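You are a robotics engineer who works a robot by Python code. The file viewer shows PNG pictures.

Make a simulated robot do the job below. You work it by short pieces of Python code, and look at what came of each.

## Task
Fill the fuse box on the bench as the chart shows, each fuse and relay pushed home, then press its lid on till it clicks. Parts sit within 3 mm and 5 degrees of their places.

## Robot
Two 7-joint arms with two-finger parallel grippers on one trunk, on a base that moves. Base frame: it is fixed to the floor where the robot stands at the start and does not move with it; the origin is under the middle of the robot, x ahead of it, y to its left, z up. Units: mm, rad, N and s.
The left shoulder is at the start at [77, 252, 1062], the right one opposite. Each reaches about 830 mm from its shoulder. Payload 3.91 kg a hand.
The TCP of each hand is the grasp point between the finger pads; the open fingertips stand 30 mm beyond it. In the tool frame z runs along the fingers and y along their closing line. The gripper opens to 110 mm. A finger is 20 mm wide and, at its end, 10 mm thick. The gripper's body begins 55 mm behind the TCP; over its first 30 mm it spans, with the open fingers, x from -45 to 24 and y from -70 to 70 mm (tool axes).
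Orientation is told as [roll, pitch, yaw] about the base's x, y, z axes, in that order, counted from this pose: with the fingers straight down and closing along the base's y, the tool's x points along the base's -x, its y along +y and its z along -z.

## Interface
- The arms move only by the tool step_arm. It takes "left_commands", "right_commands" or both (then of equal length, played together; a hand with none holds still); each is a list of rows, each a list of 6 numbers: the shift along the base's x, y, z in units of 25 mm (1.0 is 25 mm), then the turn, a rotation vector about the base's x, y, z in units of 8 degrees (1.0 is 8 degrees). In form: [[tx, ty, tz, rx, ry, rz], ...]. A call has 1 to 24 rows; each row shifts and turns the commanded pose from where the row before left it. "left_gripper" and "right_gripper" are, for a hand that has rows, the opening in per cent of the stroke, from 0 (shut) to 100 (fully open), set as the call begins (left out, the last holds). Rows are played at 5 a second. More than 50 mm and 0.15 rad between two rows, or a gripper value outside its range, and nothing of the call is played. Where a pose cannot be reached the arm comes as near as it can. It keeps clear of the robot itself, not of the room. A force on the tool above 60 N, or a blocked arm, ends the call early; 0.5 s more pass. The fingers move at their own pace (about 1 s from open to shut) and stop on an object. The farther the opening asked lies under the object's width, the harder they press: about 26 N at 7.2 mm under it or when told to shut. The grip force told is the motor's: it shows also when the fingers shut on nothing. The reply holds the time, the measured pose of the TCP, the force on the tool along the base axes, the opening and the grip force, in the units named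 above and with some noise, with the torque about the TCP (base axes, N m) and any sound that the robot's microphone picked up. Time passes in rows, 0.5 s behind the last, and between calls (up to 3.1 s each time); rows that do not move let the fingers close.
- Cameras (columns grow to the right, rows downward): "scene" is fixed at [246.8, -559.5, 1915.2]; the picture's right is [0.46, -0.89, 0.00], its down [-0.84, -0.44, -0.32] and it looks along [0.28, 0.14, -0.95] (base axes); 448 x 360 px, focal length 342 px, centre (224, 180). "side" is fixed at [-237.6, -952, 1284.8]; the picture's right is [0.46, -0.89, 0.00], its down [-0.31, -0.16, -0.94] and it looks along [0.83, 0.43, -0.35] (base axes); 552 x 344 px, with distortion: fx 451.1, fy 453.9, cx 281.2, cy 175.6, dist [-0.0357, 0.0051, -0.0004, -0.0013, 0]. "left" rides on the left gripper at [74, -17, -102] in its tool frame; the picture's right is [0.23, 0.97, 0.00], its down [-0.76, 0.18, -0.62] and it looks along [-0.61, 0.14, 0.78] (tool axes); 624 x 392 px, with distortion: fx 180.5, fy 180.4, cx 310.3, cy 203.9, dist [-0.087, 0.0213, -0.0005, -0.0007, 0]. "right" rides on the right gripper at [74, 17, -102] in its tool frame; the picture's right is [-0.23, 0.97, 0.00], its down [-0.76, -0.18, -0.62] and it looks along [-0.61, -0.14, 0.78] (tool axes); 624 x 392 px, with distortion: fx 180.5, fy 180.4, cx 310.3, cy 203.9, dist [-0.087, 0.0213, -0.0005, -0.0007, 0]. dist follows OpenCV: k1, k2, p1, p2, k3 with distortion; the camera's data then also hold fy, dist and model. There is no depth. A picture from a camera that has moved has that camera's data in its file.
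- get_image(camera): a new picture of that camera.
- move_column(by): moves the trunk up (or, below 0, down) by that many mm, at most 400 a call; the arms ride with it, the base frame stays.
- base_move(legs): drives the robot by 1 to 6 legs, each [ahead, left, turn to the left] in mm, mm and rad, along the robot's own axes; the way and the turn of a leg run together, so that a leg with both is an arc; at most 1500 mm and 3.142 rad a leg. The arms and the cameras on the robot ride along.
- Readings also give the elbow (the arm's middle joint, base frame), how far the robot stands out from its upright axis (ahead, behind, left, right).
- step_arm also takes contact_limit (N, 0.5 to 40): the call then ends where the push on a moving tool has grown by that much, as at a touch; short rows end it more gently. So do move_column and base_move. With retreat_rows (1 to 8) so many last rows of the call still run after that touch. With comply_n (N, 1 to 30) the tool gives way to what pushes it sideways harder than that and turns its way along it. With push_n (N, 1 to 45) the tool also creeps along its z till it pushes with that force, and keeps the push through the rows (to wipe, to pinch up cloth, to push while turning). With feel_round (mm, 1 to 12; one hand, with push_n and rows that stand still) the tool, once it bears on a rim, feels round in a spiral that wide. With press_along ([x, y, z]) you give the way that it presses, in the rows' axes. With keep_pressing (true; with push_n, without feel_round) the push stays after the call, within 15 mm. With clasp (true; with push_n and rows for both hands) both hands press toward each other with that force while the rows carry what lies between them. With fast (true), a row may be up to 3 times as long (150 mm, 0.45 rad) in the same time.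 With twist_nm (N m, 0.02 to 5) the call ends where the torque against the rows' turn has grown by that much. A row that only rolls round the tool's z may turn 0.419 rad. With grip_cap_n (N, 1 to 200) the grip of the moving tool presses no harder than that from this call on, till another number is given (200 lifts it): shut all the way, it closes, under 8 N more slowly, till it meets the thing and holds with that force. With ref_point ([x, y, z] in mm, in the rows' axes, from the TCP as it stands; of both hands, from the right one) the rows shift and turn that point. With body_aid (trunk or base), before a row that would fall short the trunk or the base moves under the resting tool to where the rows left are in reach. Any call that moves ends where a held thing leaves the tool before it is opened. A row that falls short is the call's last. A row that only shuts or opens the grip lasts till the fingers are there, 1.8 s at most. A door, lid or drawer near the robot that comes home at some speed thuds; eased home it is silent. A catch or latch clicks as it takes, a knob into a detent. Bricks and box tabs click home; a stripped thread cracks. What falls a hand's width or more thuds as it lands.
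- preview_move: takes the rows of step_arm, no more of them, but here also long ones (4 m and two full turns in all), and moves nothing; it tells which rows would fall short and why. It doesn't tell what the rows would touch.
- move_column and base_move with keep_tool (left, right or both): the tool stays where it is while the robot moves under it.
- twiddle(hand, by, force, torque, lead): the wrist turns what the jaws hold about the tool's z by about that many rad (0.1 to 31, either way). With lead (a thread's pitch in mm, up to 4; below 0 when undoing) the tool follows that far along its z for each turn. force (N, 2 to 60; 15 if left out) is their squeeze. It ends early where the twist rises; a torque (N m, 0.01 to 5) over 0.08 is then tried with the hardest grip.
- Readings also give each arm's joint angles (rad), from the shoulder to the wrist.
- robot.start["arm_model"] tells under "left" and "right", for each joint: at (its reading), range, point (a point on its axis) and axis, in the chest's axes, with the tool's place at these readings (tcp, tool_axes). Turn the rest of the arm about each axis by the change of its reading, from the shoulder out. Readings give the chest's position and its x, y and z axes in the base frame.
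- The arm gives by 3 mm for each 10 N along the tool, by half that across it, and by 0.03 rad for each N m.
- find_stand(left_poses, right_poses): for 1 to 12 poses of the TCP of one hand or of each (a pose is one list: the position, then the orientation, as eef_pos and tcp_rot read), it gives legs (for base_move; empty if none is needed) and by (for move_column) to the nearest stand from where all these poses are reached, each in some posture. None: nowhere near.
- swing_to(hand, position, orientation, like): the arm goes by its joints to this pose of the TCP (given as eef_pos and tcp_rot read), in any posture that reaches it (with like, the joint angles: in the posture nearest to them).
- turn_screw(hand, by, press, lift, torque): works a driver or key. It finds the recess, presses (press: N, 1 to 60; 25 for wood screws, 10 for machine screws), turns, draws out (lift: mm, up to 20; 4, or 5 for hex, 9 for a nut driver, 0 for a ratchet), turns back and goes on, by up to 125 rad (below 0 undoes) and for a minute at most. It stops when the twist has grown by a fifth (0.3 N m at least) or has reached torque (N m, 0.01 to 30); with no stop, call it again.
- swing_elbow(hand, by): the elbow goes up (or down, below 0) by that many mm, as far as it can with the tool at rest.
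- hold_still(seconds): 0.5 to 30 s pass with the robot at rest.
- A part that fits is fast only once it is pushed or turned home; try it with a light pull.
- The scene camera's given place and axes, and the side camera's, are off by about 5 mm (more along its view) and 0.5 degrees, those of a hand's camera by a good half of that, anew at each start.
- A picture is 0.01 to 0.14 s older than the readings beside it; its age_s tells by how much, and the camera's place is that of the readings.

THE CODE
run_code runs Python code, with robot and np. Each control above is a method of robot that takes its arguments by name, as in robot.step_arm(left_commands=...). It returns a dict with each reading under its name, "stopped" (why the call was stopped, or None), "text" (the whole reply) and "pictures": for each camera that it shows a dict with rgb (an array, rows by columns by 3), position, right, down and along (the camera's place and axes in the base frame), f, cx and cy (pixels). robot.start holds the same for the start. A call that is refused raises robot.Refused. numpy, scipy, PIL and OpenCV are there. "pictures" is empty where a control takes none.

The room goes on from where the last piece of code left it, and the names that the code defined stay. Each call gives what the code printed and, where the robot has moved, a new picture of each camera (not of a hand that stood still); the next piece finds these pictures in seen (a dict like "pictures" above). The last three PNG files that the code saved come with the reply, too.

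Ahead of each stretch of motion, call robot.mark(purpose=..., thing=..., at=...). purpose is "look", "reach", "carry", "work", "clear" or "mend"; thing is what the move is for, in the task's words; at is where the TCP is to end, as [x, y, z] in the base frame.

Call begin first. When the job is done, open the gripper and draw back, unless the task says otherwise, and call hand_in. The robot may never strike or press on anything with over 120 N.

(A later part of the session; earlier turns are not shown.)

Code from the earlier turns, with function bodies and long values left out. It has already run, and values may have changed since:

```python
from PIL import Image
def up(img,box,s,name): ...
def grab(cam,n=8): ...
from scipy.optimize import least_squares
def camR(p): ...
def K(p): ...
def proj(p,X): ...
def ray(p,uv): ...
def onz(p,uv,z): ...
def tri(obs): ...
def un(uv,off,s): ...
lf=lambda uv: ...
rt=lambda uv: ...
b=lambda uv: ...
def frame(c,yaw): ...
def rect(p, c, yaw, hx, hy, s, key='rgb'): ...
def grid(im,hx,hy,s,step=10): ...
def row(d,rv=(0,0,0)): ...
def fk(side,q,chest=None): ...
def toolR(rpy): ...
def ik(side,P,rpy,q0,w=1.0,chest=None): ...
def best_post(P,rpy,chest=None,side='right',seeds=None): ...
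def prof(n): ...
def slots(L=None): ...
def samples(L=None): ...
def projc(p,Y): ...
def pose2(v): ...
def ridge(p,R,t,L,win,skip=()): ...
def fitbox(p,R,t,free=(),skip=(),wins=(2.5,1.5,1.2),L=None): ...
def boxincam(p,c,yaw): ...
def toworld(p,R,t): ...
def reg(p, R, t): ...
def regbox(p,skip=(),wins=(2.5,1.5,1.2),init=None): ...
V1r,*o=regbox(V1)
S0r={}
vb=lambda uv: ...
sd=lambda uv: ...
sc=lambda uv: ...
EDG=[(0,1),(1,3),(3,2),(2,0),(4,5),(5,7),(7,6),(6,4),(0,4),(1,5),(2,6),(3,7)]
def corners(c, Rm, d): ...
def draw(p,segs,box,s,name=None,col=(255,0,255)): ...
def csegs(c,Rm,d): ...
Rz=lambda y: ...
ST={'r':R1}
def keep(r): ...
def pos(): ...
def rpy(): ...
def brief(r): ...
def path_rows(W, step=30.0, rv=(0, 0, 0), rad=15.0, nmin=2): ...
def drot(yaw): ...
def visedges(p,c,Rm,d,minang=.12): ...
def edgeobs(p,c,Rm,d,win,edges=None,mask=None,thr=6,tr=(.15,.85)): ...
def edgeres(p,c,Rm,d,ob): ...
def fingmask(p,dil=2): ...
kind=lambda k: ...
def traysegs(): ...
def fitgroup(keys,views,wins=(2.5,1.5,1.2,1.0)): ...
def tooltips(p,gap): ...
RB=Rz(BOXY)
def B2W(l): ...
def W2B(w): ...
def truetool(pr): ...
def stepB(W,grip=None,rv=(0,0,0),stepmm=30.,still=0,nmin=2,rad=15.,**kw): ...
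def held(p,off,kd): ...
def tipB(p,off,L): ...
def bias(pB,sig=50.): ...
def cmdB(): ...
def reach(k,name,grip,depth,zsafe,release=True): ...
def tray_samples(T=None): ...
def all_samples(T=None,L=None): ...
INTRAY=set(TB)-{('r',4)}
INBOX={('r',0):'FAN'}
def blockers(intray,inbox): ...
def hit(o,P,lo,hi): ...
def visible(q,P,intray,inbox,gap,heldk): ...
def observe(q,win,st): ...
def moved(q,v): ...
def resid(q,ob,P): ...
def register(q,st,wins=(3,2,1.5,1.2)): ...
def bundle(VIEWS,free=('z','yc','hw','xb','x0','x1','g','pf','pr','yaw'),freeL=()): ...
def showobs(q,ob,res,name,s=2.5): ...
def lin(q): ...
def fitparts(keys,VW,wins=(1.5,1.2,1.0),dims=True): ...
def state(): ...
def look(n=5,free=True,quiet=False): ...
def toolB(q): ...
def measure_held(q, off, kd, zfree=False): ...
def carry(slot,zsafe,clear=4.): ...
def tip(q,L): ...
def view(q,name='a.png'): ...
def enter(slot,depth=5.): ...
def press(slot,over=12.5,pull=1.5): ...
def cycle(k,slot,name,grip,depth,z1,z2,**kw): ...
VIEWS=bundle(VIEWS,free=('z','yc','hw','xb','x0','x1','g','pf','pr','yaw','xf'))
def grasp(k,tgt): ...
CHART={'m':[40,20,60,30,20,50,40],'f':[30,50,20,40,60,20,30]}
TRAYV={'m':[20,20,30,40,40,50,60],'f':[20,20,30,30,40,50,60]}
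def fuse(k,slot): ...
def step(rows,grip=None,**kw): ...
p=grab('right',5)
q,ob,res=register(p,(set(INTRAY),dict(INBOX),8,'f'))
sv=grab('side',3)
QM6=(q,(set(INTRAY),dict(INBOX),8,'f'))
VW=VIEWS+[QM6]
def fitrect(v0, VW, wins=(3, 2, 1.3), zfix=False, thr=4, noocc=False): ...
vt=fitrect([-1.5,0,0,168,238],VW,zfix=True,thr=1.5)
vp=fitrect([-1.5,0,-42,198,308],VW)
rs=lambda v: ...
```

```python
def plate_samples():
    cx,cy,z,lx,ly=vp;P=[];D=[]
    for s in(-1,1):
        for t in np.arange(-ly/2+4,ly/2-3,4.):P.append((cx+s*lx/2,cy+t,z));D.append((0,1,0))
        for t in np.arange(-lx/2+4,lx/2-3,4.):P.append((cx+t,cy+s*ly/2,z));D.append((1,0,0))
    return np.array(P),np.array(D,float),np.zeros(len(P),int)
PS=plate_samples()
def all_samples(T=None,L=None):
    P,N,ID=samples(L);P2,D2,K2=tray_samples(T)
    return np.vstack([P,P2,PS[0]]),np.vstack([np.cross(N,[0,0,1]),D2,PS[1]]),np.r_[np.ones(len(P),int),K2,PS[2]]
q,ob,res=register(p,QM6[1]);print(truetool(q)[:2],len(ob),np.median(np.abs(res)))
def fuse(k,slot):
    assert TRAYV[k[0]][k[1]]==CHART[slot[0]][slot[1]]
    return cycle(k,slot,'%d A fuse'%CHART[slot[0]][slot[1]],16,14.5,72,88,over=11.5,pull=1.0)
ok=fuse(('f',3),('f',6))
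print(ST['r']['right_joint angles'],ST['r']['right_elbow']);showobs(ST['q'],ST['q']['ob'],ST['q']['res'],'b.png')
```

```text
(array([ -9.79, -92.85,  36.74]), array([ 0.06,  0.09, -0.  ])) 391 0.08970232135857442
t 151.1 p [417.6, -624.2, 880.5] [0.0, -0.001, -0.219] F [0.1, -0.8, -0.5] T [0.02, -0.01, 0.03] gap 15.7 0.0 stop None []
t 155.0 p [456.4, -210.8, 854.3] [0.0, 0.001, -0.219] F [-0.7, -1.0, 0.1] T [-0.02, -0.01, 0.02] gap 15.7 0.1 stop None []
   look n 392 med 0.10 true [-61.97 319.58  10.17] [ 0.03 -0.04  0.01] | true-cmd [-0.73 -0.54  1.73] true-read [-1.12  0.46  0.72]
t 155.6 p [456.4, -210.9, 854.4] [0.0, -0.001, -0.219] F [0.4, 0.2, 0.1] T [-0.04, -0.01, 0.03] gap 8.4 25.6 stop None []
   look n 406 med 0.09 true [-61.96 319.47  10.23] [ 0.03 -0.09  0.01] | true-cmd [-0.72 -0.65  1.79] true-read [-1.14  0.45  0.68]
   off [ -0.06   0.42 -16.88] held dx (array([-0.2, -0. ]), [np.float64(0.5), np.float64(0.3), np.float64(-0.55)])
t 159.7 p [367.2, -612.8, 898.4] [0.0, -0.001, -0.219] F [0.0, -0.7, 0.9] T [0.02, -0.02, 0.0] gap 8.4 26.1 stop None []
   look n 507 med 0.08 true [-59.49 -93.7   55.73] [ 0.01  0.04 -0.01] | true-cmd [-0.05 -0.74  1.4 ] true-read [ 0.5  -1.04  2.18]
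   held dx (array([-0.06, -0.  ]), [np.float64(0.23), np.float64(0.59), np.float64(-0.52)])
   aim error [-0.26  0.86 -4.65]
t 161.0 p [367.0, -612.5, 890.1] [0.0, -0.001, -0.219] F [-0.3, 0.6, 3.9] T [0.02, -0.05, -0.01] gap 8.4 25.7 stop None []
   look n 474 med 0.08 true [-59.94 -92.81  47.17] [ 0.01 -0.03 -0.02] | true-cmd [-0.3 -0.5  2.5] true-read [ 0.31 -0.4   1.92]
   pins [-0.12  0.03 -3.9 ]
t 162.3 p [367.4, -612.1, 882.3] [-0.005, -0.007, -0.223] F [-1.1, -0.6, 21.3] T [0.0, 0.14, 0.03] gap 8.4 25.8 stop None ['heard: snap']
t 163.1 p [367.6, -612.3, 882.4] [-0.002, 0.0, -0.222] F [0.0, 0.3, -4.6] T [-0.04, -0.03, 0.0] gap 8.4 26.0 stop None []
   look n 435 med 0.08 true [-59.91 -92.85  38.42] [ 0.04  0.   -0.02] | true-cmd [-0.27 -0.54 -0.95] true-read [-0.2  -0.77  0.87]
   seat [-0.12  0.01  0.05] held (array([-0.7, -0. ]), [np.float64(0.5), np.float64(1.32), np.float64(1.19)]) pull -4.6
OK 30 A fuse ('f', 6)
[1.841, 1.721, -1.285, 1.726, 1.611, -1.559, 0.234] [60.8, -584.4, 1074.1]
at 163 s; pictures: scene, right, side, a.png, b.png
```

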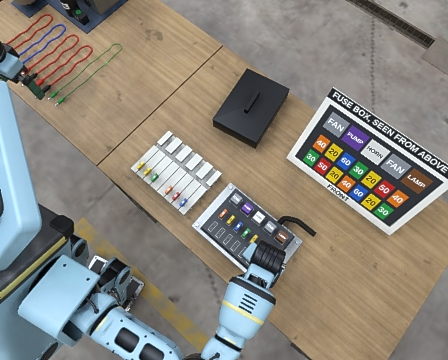

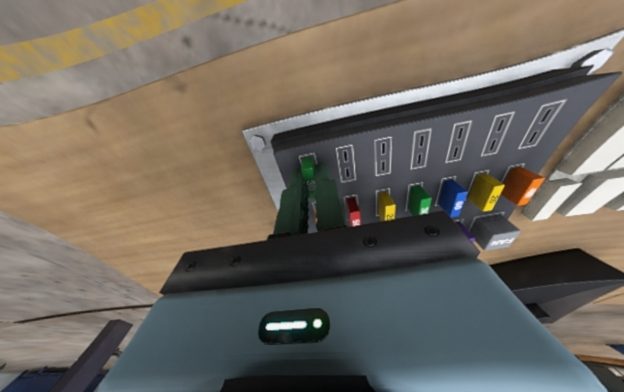

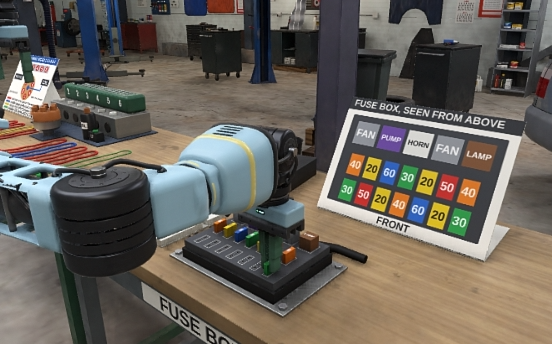

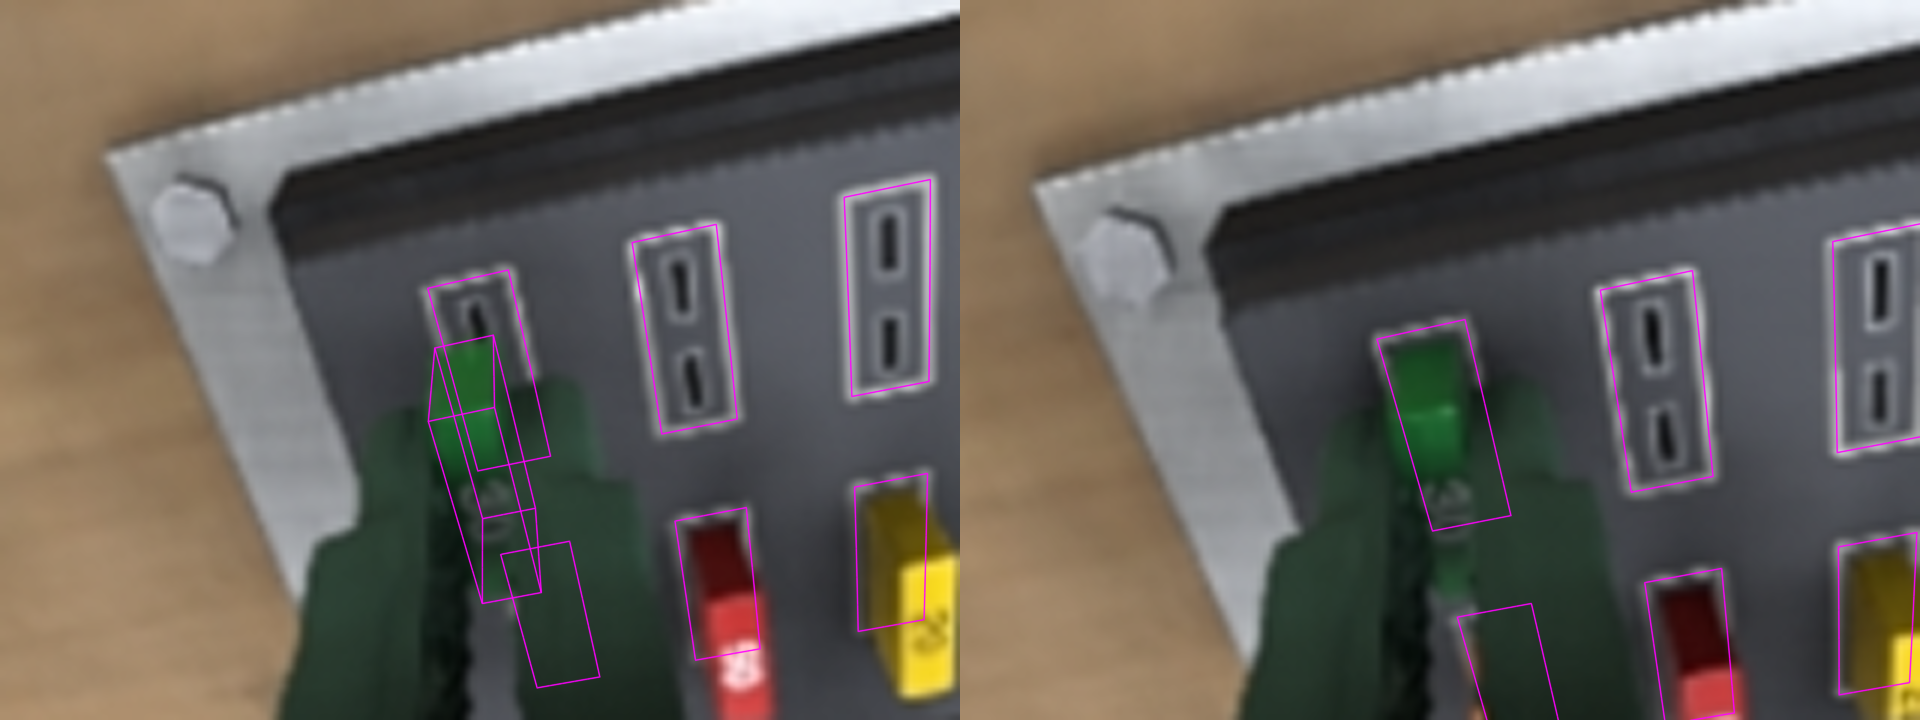

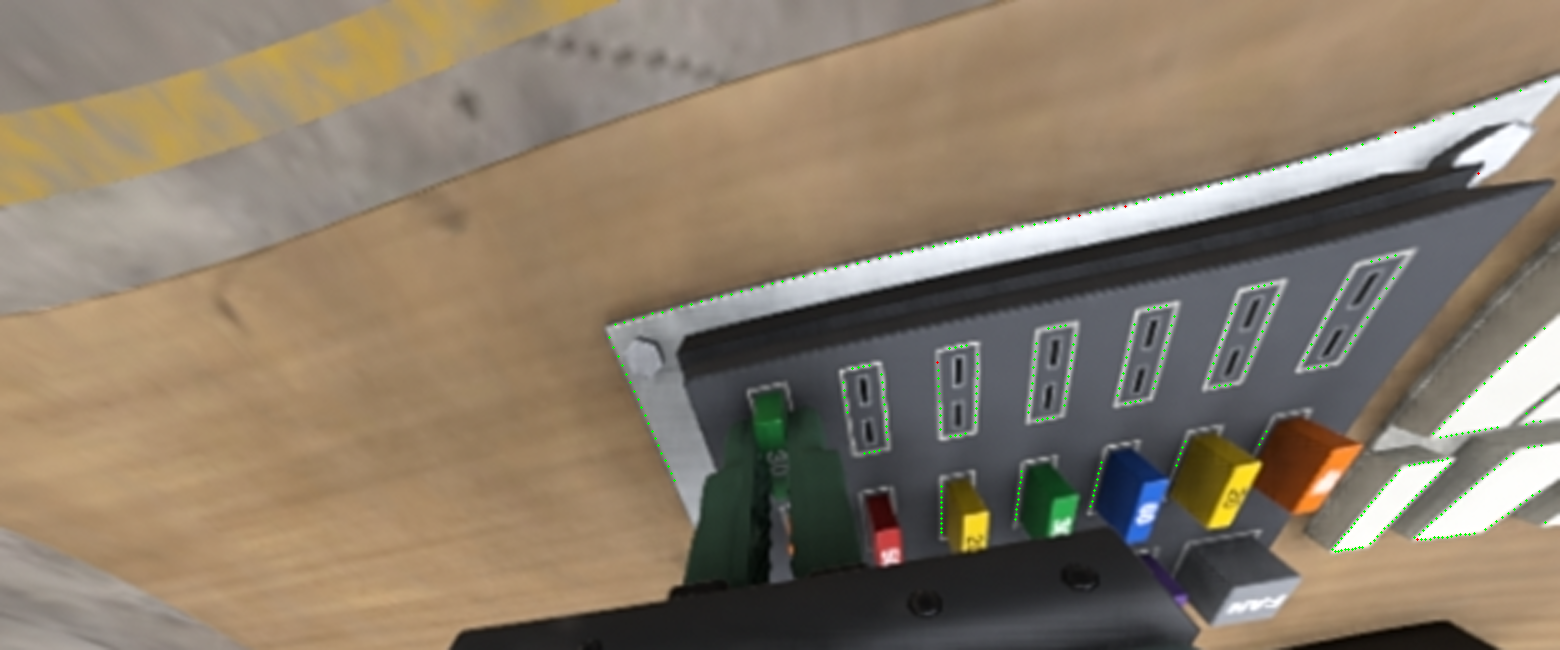

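```python
VF=[(ST['q'],(set(INTRAY),dict(INBOX),8,'f'))]
for k,s_ in [(1,5),(6,4),(4,3)]:
    ok=fuse(('f',k),('f',s_))
    if not ok:break
    VF.append((ST['q'],(set(INTRAY),dict(INBOX),8,'f')))
print(ST['r']['right_joint angles'],ST['r']['right_elbow'])
```

```text
t 164.5 p [367.7, -612.3, 882.5] [-0.002, -0.002, -0.222] F [-0.1, 0.6, -0.4] T [0.04, -0.02, 0.0] gap 16.1 0.1 stop None []
t 168.6 p [471.0, -145.3, 853.3] [-0.002, -0.002, -0.222] F [0.1, 0.0, 0.2] T [0.0, -0.02, 0.03] gap 16.1 0.1 stop None []
   look n 335 med 0.10 true [-62.13 385.92   9.07] [ 0.07 -0.11  0.  ] | true-cmd [-1.03 -0.1   1.03] true-read [-1.2  -0.3   0.62]
t 169.2 p [471.0, -145.3, 853.3] [-0.002, -0.002, -0.222] F [-0.6, 0.5, 1.3] T [0.01, 0.02, -0.02] gap 8.0 26.0 stop None []
   look n 344 med 0.10 true [-62.13 385.92   9.14] [ 0.08 -0.11  0.01] | true-cmd [-1.03 -0.1   1.1 ] true-read [-1.21 -0.31  0.69]
   off [  0.1   -0.04 -15.79] held dx (array([-0.17, -0.  ]), [np.float64(0.52), np.float64(0.28), np.float64(-0.46)])
t 173.5 p [373.7, -582.3, 898.7] [-0.002, -0.002, -0.222] F [-1.0, 0.0, -0.5] T [0.02, -0.02, 0.01] gap 8.0 26.0 stop None []
   look n 575 med 0.08 true [-60.3  -61.94  54.52] [0.04 0.01 0.04] | true-cmd [-0.65 -0.16  1.55] true-read [ 0.02 -0.46  0.67]
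   held dx (array([ 0.31, -0.  ]), [np.float64(0.18), np.float64(0.15), np.float64(-0.74)])
   aim error [ 0.34  0.07 -4.53]
t 174.6 p [374.6, -582.1, 890.8] [0.0, 0.0, -0.222] F [-1.5, 1.4, 1.7] T [0.06, 0.06, -0.02] gap 8.0 26.3 stop None []
   look n 542 med 0.10 true [-59.79 -61.91  46.06] [ 0.12  0.13 -0.01] | true-cmd [-0.4  -0.19  2.63] true-read [-0.3  -0.83  0.11]
   pins [ 0.07  0.02 -3.93]
t 175.8 p [373.3, -582.6, 881.7] [-0.001, -0.005, -0.224] F [-3.2, 1.8, 21.9] T [0.0, 0.13, -0.01] gap 8.0 25.6 stop None ['heard: snap']
t 176.6 p [373.5, -582.7, 881.7] [-0.003, 0.0, -0.221] F [-0.4, 0.2, -5.2] T [0.04, -0.06, 0.0] gap 8.0 25.8 stop None []
   look n 515 med 0.09 true [-59.88 -61.88  37.26] [0.08 0.05 0.02] | true-cmd [-0.49 -0.16 -1.03] true-read [0.54 0.03 0.41]
   seat [ 0.06 -0.   -0.03] held (array([-0.36,  0.  ]), [np.float64(0.24), np.float64(0.21), np.float64(1.16)]) pull -5.2
OK 20 A fuse ('f', 5)
t 178.0 p [373.4, -582.8, 881.8] [-0.003, -0.002, -0.221] F [0.0, -0.5, -0.3] T [-0.02, 0.01, -0.01] gap 15.7 0.1 stop None []
t 181.1 p [433.6, -304.8, 853.4] [-0.001, -0.002, -0.221] F [-1.1, -0.3, 0.3] T [-0.02, 0.01, 0.01] gap 15.7 0.2 stop None []
   look n 536 med 0.09 true [-62.24 220.74   9.85] [ 0.06  0.02 -0.02] | true-cmd [-0.95 -0.26  1.56] true-read [ 0.3  -1.66  1.3 ]
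t 181.7 p [433.6, -304.9, 853.3] [-0.001, -0.002, -0.221] F [0.1, 0.7, 0.5] T [0.03, -0.01, 0.02] gap 7.6 26.1 stop None []
   look n 552 med 0.09 true [-62.3  220.75   9.68] [ 0.07  0.01 -0.02] | true-cmd [-1.01 -0.25  1.4 ] true-read [ 0.23 -1.56  1.23]
   off [  0.3    0.13 -16.33] held dx (array([-0.24, -0.  ]), [np.float64(0.74), np.float64(0.23), np.float64(-0.5)])
t 184.8 p [379.5, -552.1, 898.9] [-0.001, -0.002, -0.221] F [-0.1, -0.6, -0.1] T [0.0, -0.01, 0.0] gap 7.6 26.0 stop None []
   look n 639 med 0.07 true [-60.53 -31.03  54.63] [0.08 0.02 0.04] | true-cmd [-0.87 -0.18  1.24] true-read [ 0.73 -0.29  0.58]
   held dx (array([-0.09, -0.  ]), [np.float64(0.61), np.float64(0.24), np.float64(-0.91)])
   aim error [ 0.41  0.13 -4.09]
t 185.9 p [380.4, -551.9, 892.5] [-0.001, -0.002, -0.221] F [0.5, 2.1, 3.9] T [0.08, -0.01, -0.03] gap 7.6 26.4 stop None []
   look n 612 med 0.08 true [-60.01 -30.99  47.28] [0.16 0.03 0.01] | true-cmd [-0.65 -0.23  2.99] true-read [ 0.42 -0.64 -0.37]
   pins [ 0.1  -0.01 -3.25]
t 187.1 p [380.2, -552.0, 882.1] [0.001, -0.006, -0.222] F [-3.1, 1.6, 21.9] T [0.06, 0.14, -0.01] gap 7.6 26.5 stop None ['heard: snap']
t 187.9 p [380.5, -552.1, 882.2] [0.002, 0.0, -0.222] F [-0.3, 2.1, -5.2] T [0.07, -0.02, -0.02] gap 7.6 26.2 stop None []
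   look n 560 med 0.07 true [-60.08 -31.04  37.86] [0.24 0.14 0.03] | true-cmd [-0.72 -0.29 -0.97] true-read [ 0.21 -0.52  0.51]
   seat [-0.04 -0.05  0.03] held (array([-0.68,  0.  ]), [np.float64(0.59), np.float64(0.55), np.float64(1.14)]) pull -5.2
OK 60 A fuse ('f', 4)
t 188.9 p [380.4, -552.2, 882.4] [0.001, 0.0, -0.222] F [0.0, 0.4, -1.1] T [0.02, 0.0, -0.01] gap 15.8 0.0 stop None []
t 192.2 p [447.9, -241.7, 853.3] [0.001, 0.0, -0.222] F [0.3, 0.4, 0.2] T [-0.02, -0.02, 0.03] gap 15.8 0.1 stop None []
   look n 449 med 0.10 true [-62.08 286.94   8.47] [ 0.11 -0.03  0.02] | true-cmd [-0.85 -0.23  0.52] true-read [ 0.3  -0.16  0.02]
t 192.8 p [447.9, -241.8, 853.3] [0.001, 0.0, -0.222] F [0.6, -1.0, 0.0] T [-0.04, 0.03, 0.03] gap 7.7 26.1 stop None []
   look n 467 med 0.10 true [-62.04 286.93   8.51] [ 0.11 -0.01  0.01] | true-cmd [-0.81 -0.25  0.56] true-read [ 0.32 -0.08  0.06]
   off [  0.04  -0.06 -15.16] held dx (array([-0.29, -0.  ]), [np.float64(0.67), np.float64(0.38), np.float64(-0.5)])
t 196.1 p [388.3, -522.9, 896.3] [0.001, 0.0, -0.222] F [-0.6, -0.1, -0.7] T [0.02, -0.02, 0.03] gap 7.7 25.5 stop None []
   look n 684 med 0.07 true [-59.45  -0.27  53.15] [0.09 0.07 0.03] | true-cmd [-0.19 -0.41  0.87] true-read [-0.39  0.05  1.7 ]
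   held dx (array([ 0.63, -0.  ]), [np.float64(-1.11), np.float64(0.09), np.float64(-0.74)])
   aim error [-0.33  0.36 -3.79]
t 197.2 p [387.7, -521.5, 890.3] [0.001, -0.002, -0.222] F [-1.1, -0.1, 2.6] T [0.02, -0.04, -0.03] gap 7.7 25.7 stop None []
   look n 653 med 0.08 true [-59.64   0.06  46.38] [0.15 0.05 0.02] | true-cmd [-0.12 -0.35  2.89] true-read [ 0.31 -0.85  0.93]
   pins [ 0.17  0.02 -2.98]
t 198.4 p [387.4, -521.3, 879.9] [-0.004, -0.006, -0.223] F [-2.3, -1.1, 21.5] T [-0.05, 0.12, -0.01] gap 7.7 25.6 stop None ['heard: snap']
t 199.2 p [387.6, -521.4, 880.0] [0.0, 0.001, -0.222] F [0.4, 0.1, -4.7] T [-0.02, -0.03, -0.01] gap 7.7 25.7 stop None []
   look n 600 med 0.07 true [-59.89   0.09  36.79] [0.13 0.07 0.01] | true-cmd [-0.37 -0.32 -0.88] true-read [ 0.18 -0.9   1.64]
   seat [-0.09  0.    0.12] held (array([-0.64,  0.  ]), [np.float64(0.6), np.float64(0.2), np.float64(1.23)]) pull -4.7
OK 40 A fuse ('f', 3)
[1.758, 1.639, -1.194, 1.943, 1.595, -1.566, 0.529] [85.2, -586.1, 1071.7]
at 199 s; pictures: scene, right, side, a.png
```

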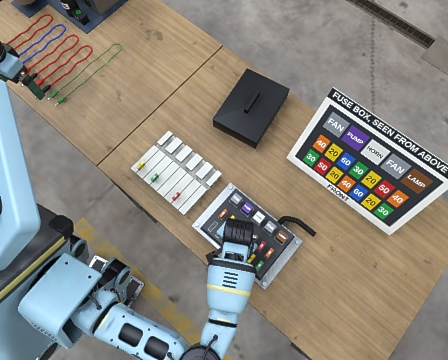

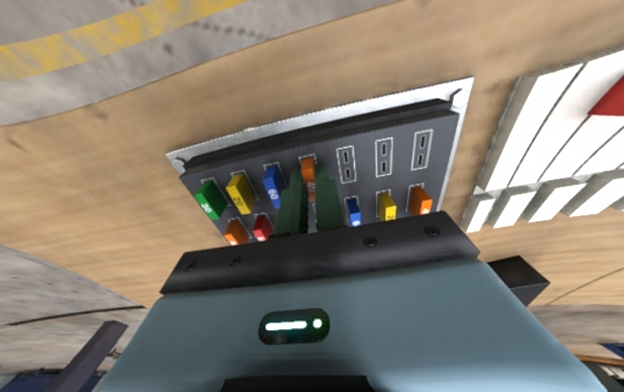

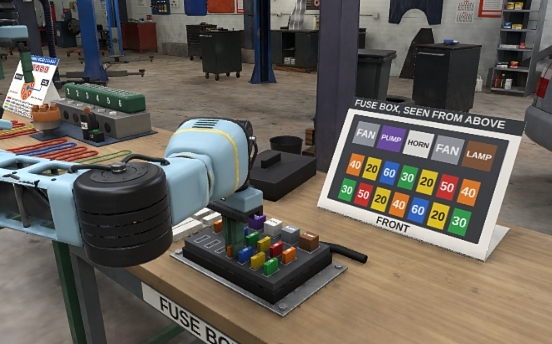

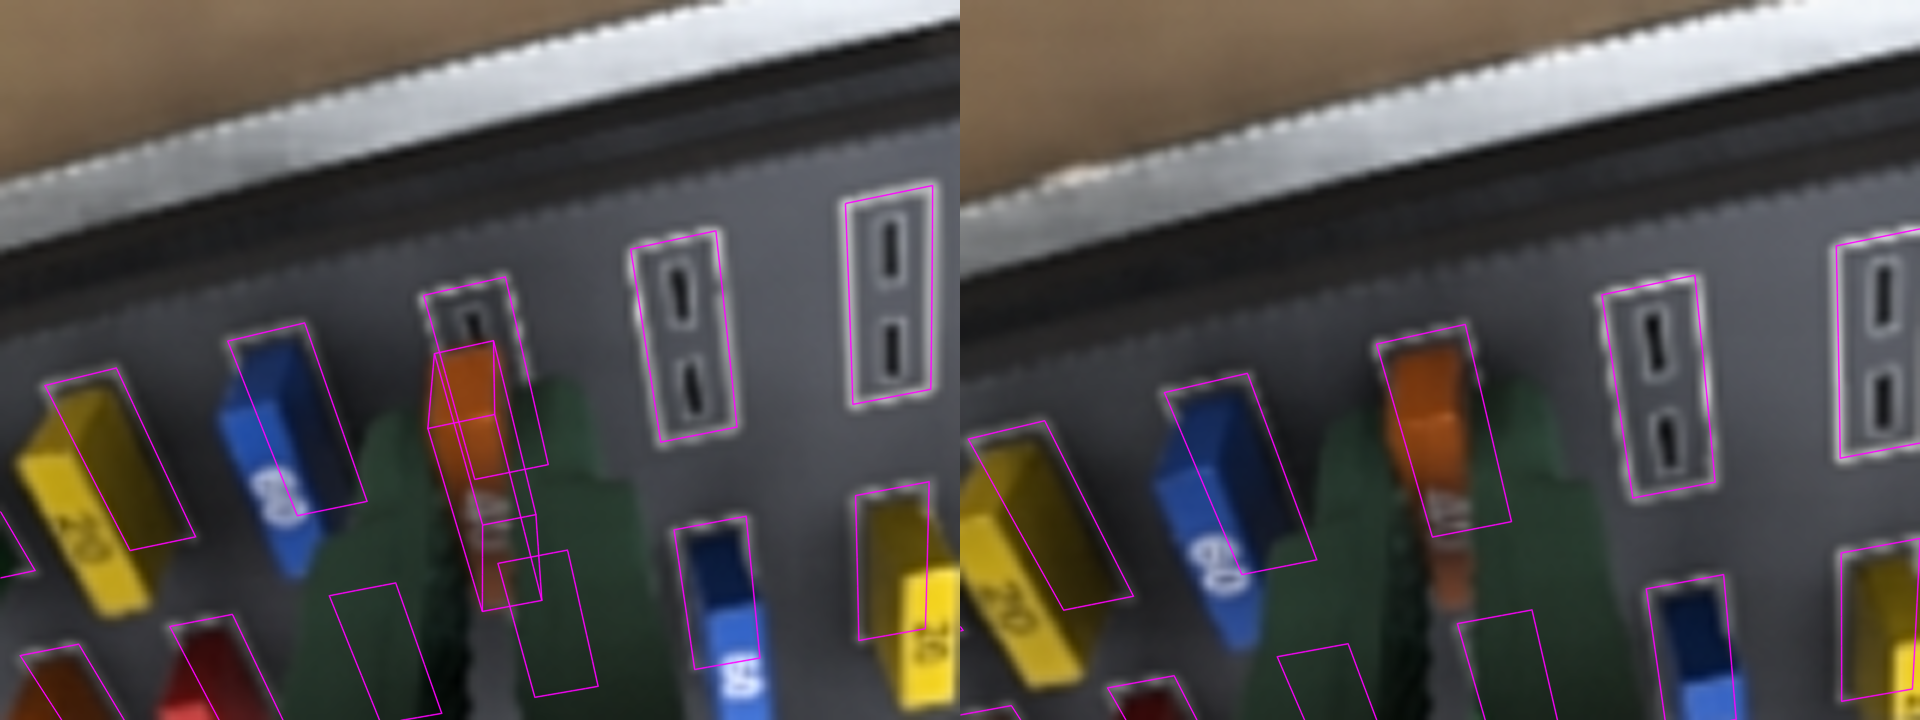

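```python
for k,s_ in [(0,2),(5,1),(2,0)]:
    ok=fuse(('f',k),('f',s_))
    if not ok:break
    VF.append((ST['q'],(set(INTRAY),dict(INBOX),8,'f')))
print(ST['r']['text'])
```

```text
t 200.2 p [387.6, -521.5, 880.1] [0.0, 0.001, -0.222] F [0.0, -0.6, 0.3] T [-0.03, -0.02, -0.04] gap 15.8 0.0 stop None []
t 204.1 p [477.6, -112.9, 854.4] [0.0, 0.001, -0.222] F [0.9, 0.6, 0.2] T [0.01, 0.01, 0.02] gap 15.8 0.0 stop None []
   look n 351 med 0.07 true [-61.29 418.01   9.12] [ 0.13 -0.11  0.  ] | true-cmd [-0.34 -0.87  1.12] true-read [ 0.28 -1.27 -0.43]
t 205.1 p [477.7, -112.5, 854.5] [0.001, 0.001, -0.222] F [0.4, 1.3, 0.4] T [0.03, 0.01, -0.01] gap 8.0 26.0 stop None []
   look n 360 med 0.07 true [-61.29 418.39   9.15] [ 0.22 -0.11 -0.01] | true-cmd [-0.34 -1.04  1.15] true-read [ 0.26 -1.31 -0.5 ]
   off [ -0.74   0.45 -15.8 ] held dx (array([-0.53,  0.  ]), [np.float64(0.63), np.float64(0.43), np.float64(0.95)])
t 209.0 p [395.6, -492.6, 898.6] [0.0, -0.001, -0.222] F [0.4, 0.0, -0.2] T [-0.02, 0.0, -0.03] gap 8.0 25.6 stop None []
   look n 738 med 0.10 true [-58.81  30.76  55.2 ] [0.1  0.05 0.03] | true-cmd [-0.35 -0.46  2.1 ] true-read [-0.25 -0.08  1.45]
   held dx (array([ 0.1, -0. ]), [np.float64(0.12), np.float64(-0.06), np.float64(-0.91)])
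   aim error [-0.1   0.32 -5.2 ]
t 210.3 p [394.6, -491.4, 889.3] [0.0, 0.001, -0.222] F [-0.1, -0.6, 3.5] T [-0.01, 0.0, 0.0] gap 8.0 26.3 stop None []
   look n 683 med 0.08 true [-59.02  31.2   45.77] [0.1  0.05 0.01] | true-cmd [-0.48 -0.27  2.86] true-read [ 0.78 -0.6   1.32]
   pins [-0.11  0.12 -4.24]
t 211.5 p [394.2, -491.7, 880.9] [-0.002, -0.006, -0.22] F [-1.6, -2.0, 23.7] T [-0.04, 0.11, 0.0] gap 8.0 25.9 stop None ['heard: snap']
t 212.3 p [394.4, -491.8, 881.0] [0.0, 0.001, -0.222] F [1.0, 0.4, -5.7] T [0.01, -0.03, -0.02] gap 8.0 26.2 stop None []
   look n 638 med 0.11 true [-58.95  31.1   37.29] [0.15 0.08 0.03] | true-cmd [-0.42 -0.36 -1.01] true-read [ 0.95 -0.26  1.14]
   seat [-0.05  0.03 -0.01] held (array([-0.3,  0. ]), [np.float64(0.19), np.float64(0.12), np.float64(1.03)]) pull -5.7
OK 20 A fuse ('f', 2)
t 213.3 p [394.4, -491.9, 881.1] [0.0, -0.001, -0.222] F [0.2, -0.2, -0.3] T [-0.01, -0.01, 0.02] gap 15.6 0.1 stop None []
t 216.2 p [441.9, -273.8, 852.6] [0.0, 0.001, -0.222] F [-0.2, 0.4, 0.3] T [0.01, 0.02, -0.01] gap 15.6 0.0 stop None []
   look n 462 med 0.08 true [-61.89 254.01   8.94] [0.17 0.03 0.02] | true-cmd [-0.69 -0.1   0.92] true-read [-0.67 -0.46  1.19]
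t 216.7 p [442.4, -273.4, 853.6] [0.0, 0.001, -0.222] F [-0.5, -0.3, -0.7] T [-0.01, 0.01, 0.0] gap 8.4 25.6 stop None []
   look n 483 med 0.08 true [-61.85 253.95   9.33] [0.16 0.04 0.  ] | true-cmd [-0.64 -0.17  1.31] true-read [-1.03 -1.02  0.58]
   off [ -0.14  -0.09 -15.98] held dx (array([ 0.82, -0.  ]), [np.float64(-1.42), np.float64(-0.12), np.float64(-0.85)])
t 219.4 p [401.4, -461.6, 898.5] [0.0, -0.001, -0.222] F [-0.4, -0.2, -0.5] T [-0.01, 0.02, -0.02] gap 8.4 26.3 stop None []
   look n 802 med 0.07 true [-60.11  61.87  54.54] [0.14 0.04 0.  ] | true-cmd [-0.35 -0.45  1.38] true-read [-0.43 -0.49  0.89]
   held dx (array([-0.07, -0.  ]), [np.float64(0.69), np.float64(-0.0), np.float64(-0.62)])
   aim error [-0.08  0.18 -4.36]
t 220.7 p [400.0, -461.3, 890.0] [0.0, -0.001, -0.222] F [0.1, -0.5, 3.4] T [-0.08, -0.02, 0.0] gap 8.4 26.1 stop None []
   look n 745 med 0.08 true [-60.32  62.15  46.2 ] [ 0.14 -0.05 -0.02] | true-cmd [-0.5  -0.31  2.4 ] true-read [ 0.79 -0.2   1.05]
   pins [-0.04  0.1  -3.98]
t 222.0 p [402.8, -461.1, 881.5] [-0.001, -0.005, -0.22] F [-2.3, -1.5, 22.6] T [-0.03, 0.14, -0.02] gap 8.4 26.1 stop None ['heard: snap']
t 222.8 p [403.0, -461.3, 881.6] [0.001, 0.0, -0.222] F [0.2, -0.1, -4.5] T [0.04, -0.05, -0.02] gap 8.4 26.3 stop None []
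   look n 683 med 0.08 true [-59.89  62.1   37.23] [0.16 0.06 0.01] | true-cmd [-0.07 -0.35 -1.25] true-read [-1.7  -0.9   0.48]
   seat [ 0.3   0.04 -0.25] held (array([-0.89,  0.  ]), [np.float64(0.98), np.float64(0.44), np.float64(1.35)]) pull -4.5
OK 50 A fuse ('f', 1)
t 223.8 p [403.0, -461.4, 881.8] [0.003, 0.0, -0.222] F [0.0, 0.3, -0.6] T [0.02, 0.03, -0.01] gap 15.9 0.0 stop None []
t 226.9 p [462.2, -175.7, 852.9] [0.003, 0.0, -0.222] F [-1.1, -0.3, -0.4] T [0.02, -0.03, 0.01] gap 15.9 0.0 stop None []
   look n 402 med 0.08 true [-61.7  352.91   9.53] [ 0.18 -0.09 -0.02] | true-cmd [-0.5  -0.27  1.57] true-read [ 1.16 -1.72  1.48]
t 227.5 p [462.3, -175.7, 852.8] [0.003, 0.0, -0.222] F [0.5, -0.6, 0.2] T [0.0, -0.02, 0.0] gap 8.0 25.6 stop None []
   look n 432 med 0.08 true [-61.7  352.9    9.43] [ 0.19 -0.1  -0.03] | true-cmd [-0.5  -0.29  1.47] true-read [ 1.07 -1.76  1.48]
   off [ -0.33  -0.05 -16.08] held dx (array([-0.22, -0.  ]), [np.float64(0.65), np.float64(0.21), np.float64(-0.36)])
t 230.7 p [408.6, -430.6, 898.0] [0.003, 0.0, -0.222] F [0.1, -0.7, -0.1] T [-0.03, 0.01, 0.02] gap 7.9 26.3 stop None []
   look n 815 med 0.09 true [-59.52  93.61  54.06] [ 0.2   0.04 -0.01] | true-cmd [-0.46  0.2   0.76] true-read [-0.09 -0.57  0.91]
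   held dx (array([-0.14, -0.  ]), [np.float64(0.13), np.float64(0.24), np.float64(-0.07)])
   aim error [ 0.05 -0.62 -3.78]
t 231.8 p [410.0, -430.9, 891.3] [0.003, -0.001, -0.222] F [0.4, 1.0, 2.6] T [0.04, -0.04, -0.03] gap 7.9 26.1 stop None []
   look n 777 med 0.07 true [-59.48  93.02  46.86] [ 0.2  -0.04 -0.03] | true-cmd [-0.45  0.07  2.35] true-read [-1.48 -1.18  0.41]
   pins [ 0.07  0.02 -3.42]
t 233.1 p [409.1, -431.9, 881.2] [0.0, -0.006, -0.223] F [-1.2, -0.9, 22.4] T [-0.03, 0.13, 0.02] gap 7.9 26.1 stop None ['heard: snap']
t 233.9 p [409.3, -432.0, 881.2] [0.002, 0.002, -0.223] F [0.6, 1.4, -4.8] T [0.03, -0.02, -0.01] gap 7.9 25.8 stop None []
   look n 725 med 0.07 true [-59.35  93.14  37.53] [ 0.19  0.05 -0.01] | true-cmd [-0.33  0.2  -1.05] true-read [-0.91  0.17  1.18]
   seat [ 0.13  0.1  -0.05] held (array([-0.46,  0.  ]), [np.float64(0.34), np.float64(0.18), np.float64(1.29)]) pull -4.8
OK 30 A fuse ('f', 0)
clock: 233.9
left_eef_pos: [458.7, 174.1, 1143.7]
left_tcp_rot: [0.001, 0.001, 0.002]
left_force: [-1.0, 0.5, 0.2]
left_ft_torque: [0.01, 0.02, 0.02]
left_finger_gap: 109.9
left_gripper_force: 0.1
left_joint angles: [2.602, 0.623, -1.382, 1.676, 2.035, -1.969, 1.185]
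left_elbow: [330.7, 422.4, 1203.3]
right_eef_pos: [409.3, -432.0, 881.2]
right_tcp_rot: [0.002, 0.002, -0.223]
right_force: [0.6, 1.4, -4.8]
right_ft_torque: [0.03, -0.02, -0.01]
right_finger_gap: 7.9
right_gripper_force: 25.8
right_joint angles: [1.847, 1.471, -1.253, 2.077, 1.564, -1.614, 0.824]
right_elbow: [138.9, -578.7, 1058.1]
right joints allow a turn about the tool's z of: [2.094, -3.84]
trunk travel left (down, up): [-327.0, 188.0]
robot x, y, heading: [-2.1, 3.9, 0.005]
stands out: [508.0, 311.0, 494.0, 649.0]
chest position: [58.9, -1.2, 1077.1]
chest axes: [[0.8477, 0.0002, -0.5305], [-0.0001, 1.0, 0.0002], [0.5305, -0.0001, 0.8477]]
at 234 s; pictures: scene, right, side, a.png
```

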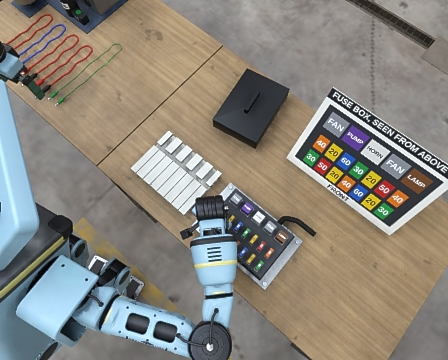

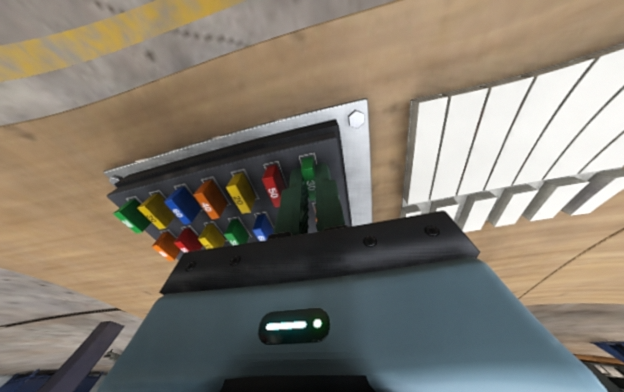

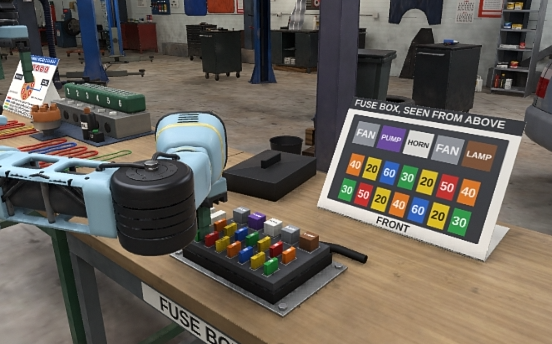

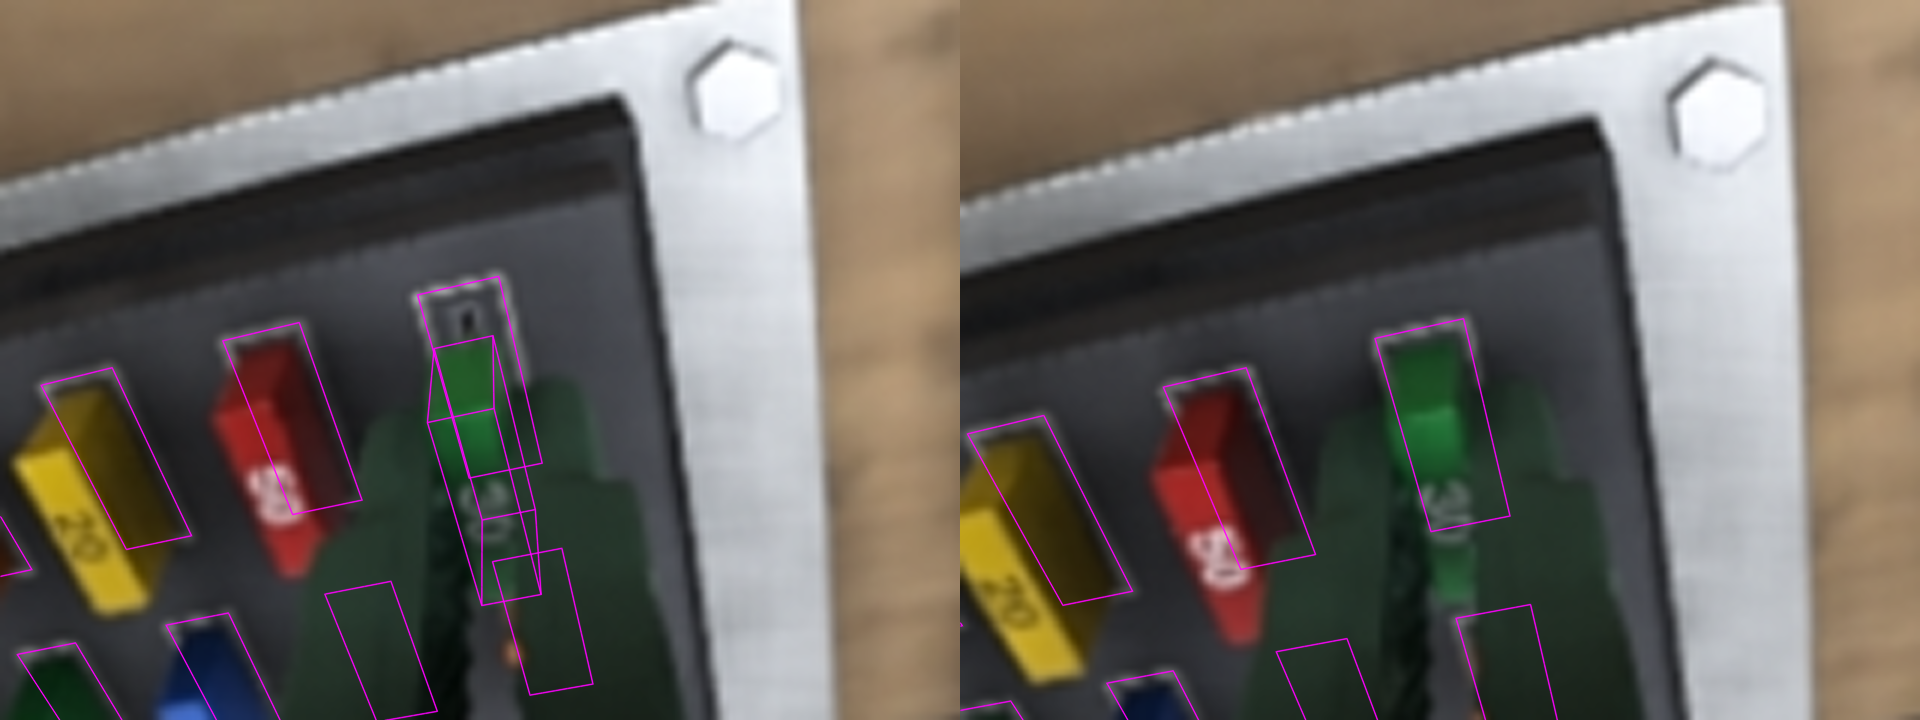

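```python
a=lambda uv:(S0r['side'],un(uv,(80,80),3)); b=lambda uv:(S0r['scene'],un(uv,(110,50),4))
LP={}
for k,o in {'lid1':[a((426,275)),b((412,273))],'lid2':[a((586,318)),b((586,368))],'lid3':[a((709,232)),b((718,157))],'lid4':[a((568,208)),b((551,73))],'lid2b':[a((586,363)),b((582,393))],'h1':[a((548,241)),b((545,236))],'h2':[a((597,219)),b((593,167))]}.items():
    X,e=tri(o);LP[k]=X;print(k,X,e)
c=np.mean([LP['lid%d'%i] for i in(1,2,3,4)],0);u=LP['lid3']+LP['lid4']-LP['lid1']-LP['lid2'];yw=np.degrees(np.arctan2(u[1],u[0]));print(c,yw)
def fitcub(v0,VW,wins=(3,2,1.3),thr=1.,fix=None,edges=None):
    v=np.array(v0,float)
    for win in wins:
        obs=[(lin(q),edgeobs(lin(q),v[:3],Rz(v[3]),v[4:7],win,thr=thr,mask=m,edges=edges,tr=(.08,.92))) for q,m in VW]
        W=np.zeros(7)
        for i in (fix or []):W[i]=100
        f=lambda w:np.r_[np.concatenate([edgeres(p,w[:3],Rz(w[3]),w[4:7],ob) for p,ob in obs]),(w-v0)*W]
        s=least_squares(f,v,loss='cauchy',f_scale=.3);v=s.x
    print(v,np.median(np.abs(s.fun)),[len(o) for p,o in obs]);return v
LID=fitcub(np.r_[c,yw,244,174,50],[(S0r['side'],None),(S0r['scene'],None)])
HND=fitcub(np.r_[LID[:2],LID[2]+24,LID[3],80,14,24],[(S0r['side'],None),(S0r['scene'],None)],wins=(2,1.5,1.2),thr=.4,fix=[3])
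sg=csegs(LID[:3],Rz(LID[3]),LID[4:])+csegs(HND[:3],Rz(HND[3]),HND[4:])
def gam(q,g=.55):
    p=dict(q);p['rgb']=np.clip(255*(q['avg']/255)**g,0,255).astype(np.uint8);return p
im1=np.hstack([draw(gam(S0r['side']),sg,(215,142,325,208),8),draw(gam(S0r['side']),[],(215,142,325,208),8)])
im2=np.hstack([draw(gam(S0r['scene']),sg,(197,62,307,155),8),draw(gam(S0r['scene']),[],(197,62,307,155),8)])
Image.fromarray(np.vstack([im1,im2])).save('a.png')
draw(gam(S0r['side']),[],(170,205,345,315),9,'b.png');
```

```text
lid1 [ 740.33 -249.43  851.26] [array([ 0., -0.]), array([-0.,  0.])]
lid2 [ 734.13 -422.74  842.47] [array([ 0., -0.]), array([-0.,  0.])]
lid3 [ 967.39 -436.96  855.85] [array([-0.1,  0. ]), array([ 0.1, -0. ])]
lid4 [ 979.55 -265.3   853.21] [array([-0.5,  0.1]), array([ 0.4, -0.1])]
lid2b [ 728.83 -425.09  802.3 ] [array([-0.,  0.]), array([ 0., -0.])]
h1 [ 812.47 -340.51  877.34] [array([ 0.3, -0. ]), array([-0.3,  0. ])]
h2 [ 893.58 -347.76  877.08] [array([-0.2,  0. ]), array([ 0.2, -0. ])]
[ 855.35 -343.61  850.7 ] -3.643405601889997
[ 853.83 -342.78  852.64   -2.58  244.4   176.73   53.32] 0.15317388533658396 [151, 125]
[ 853.91 -343.57  877.82   -2.58   88.9    12.83   24.08] 0.10054935760161345 [53, 54]
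at 234 s; pictures: a.png, b.png
```

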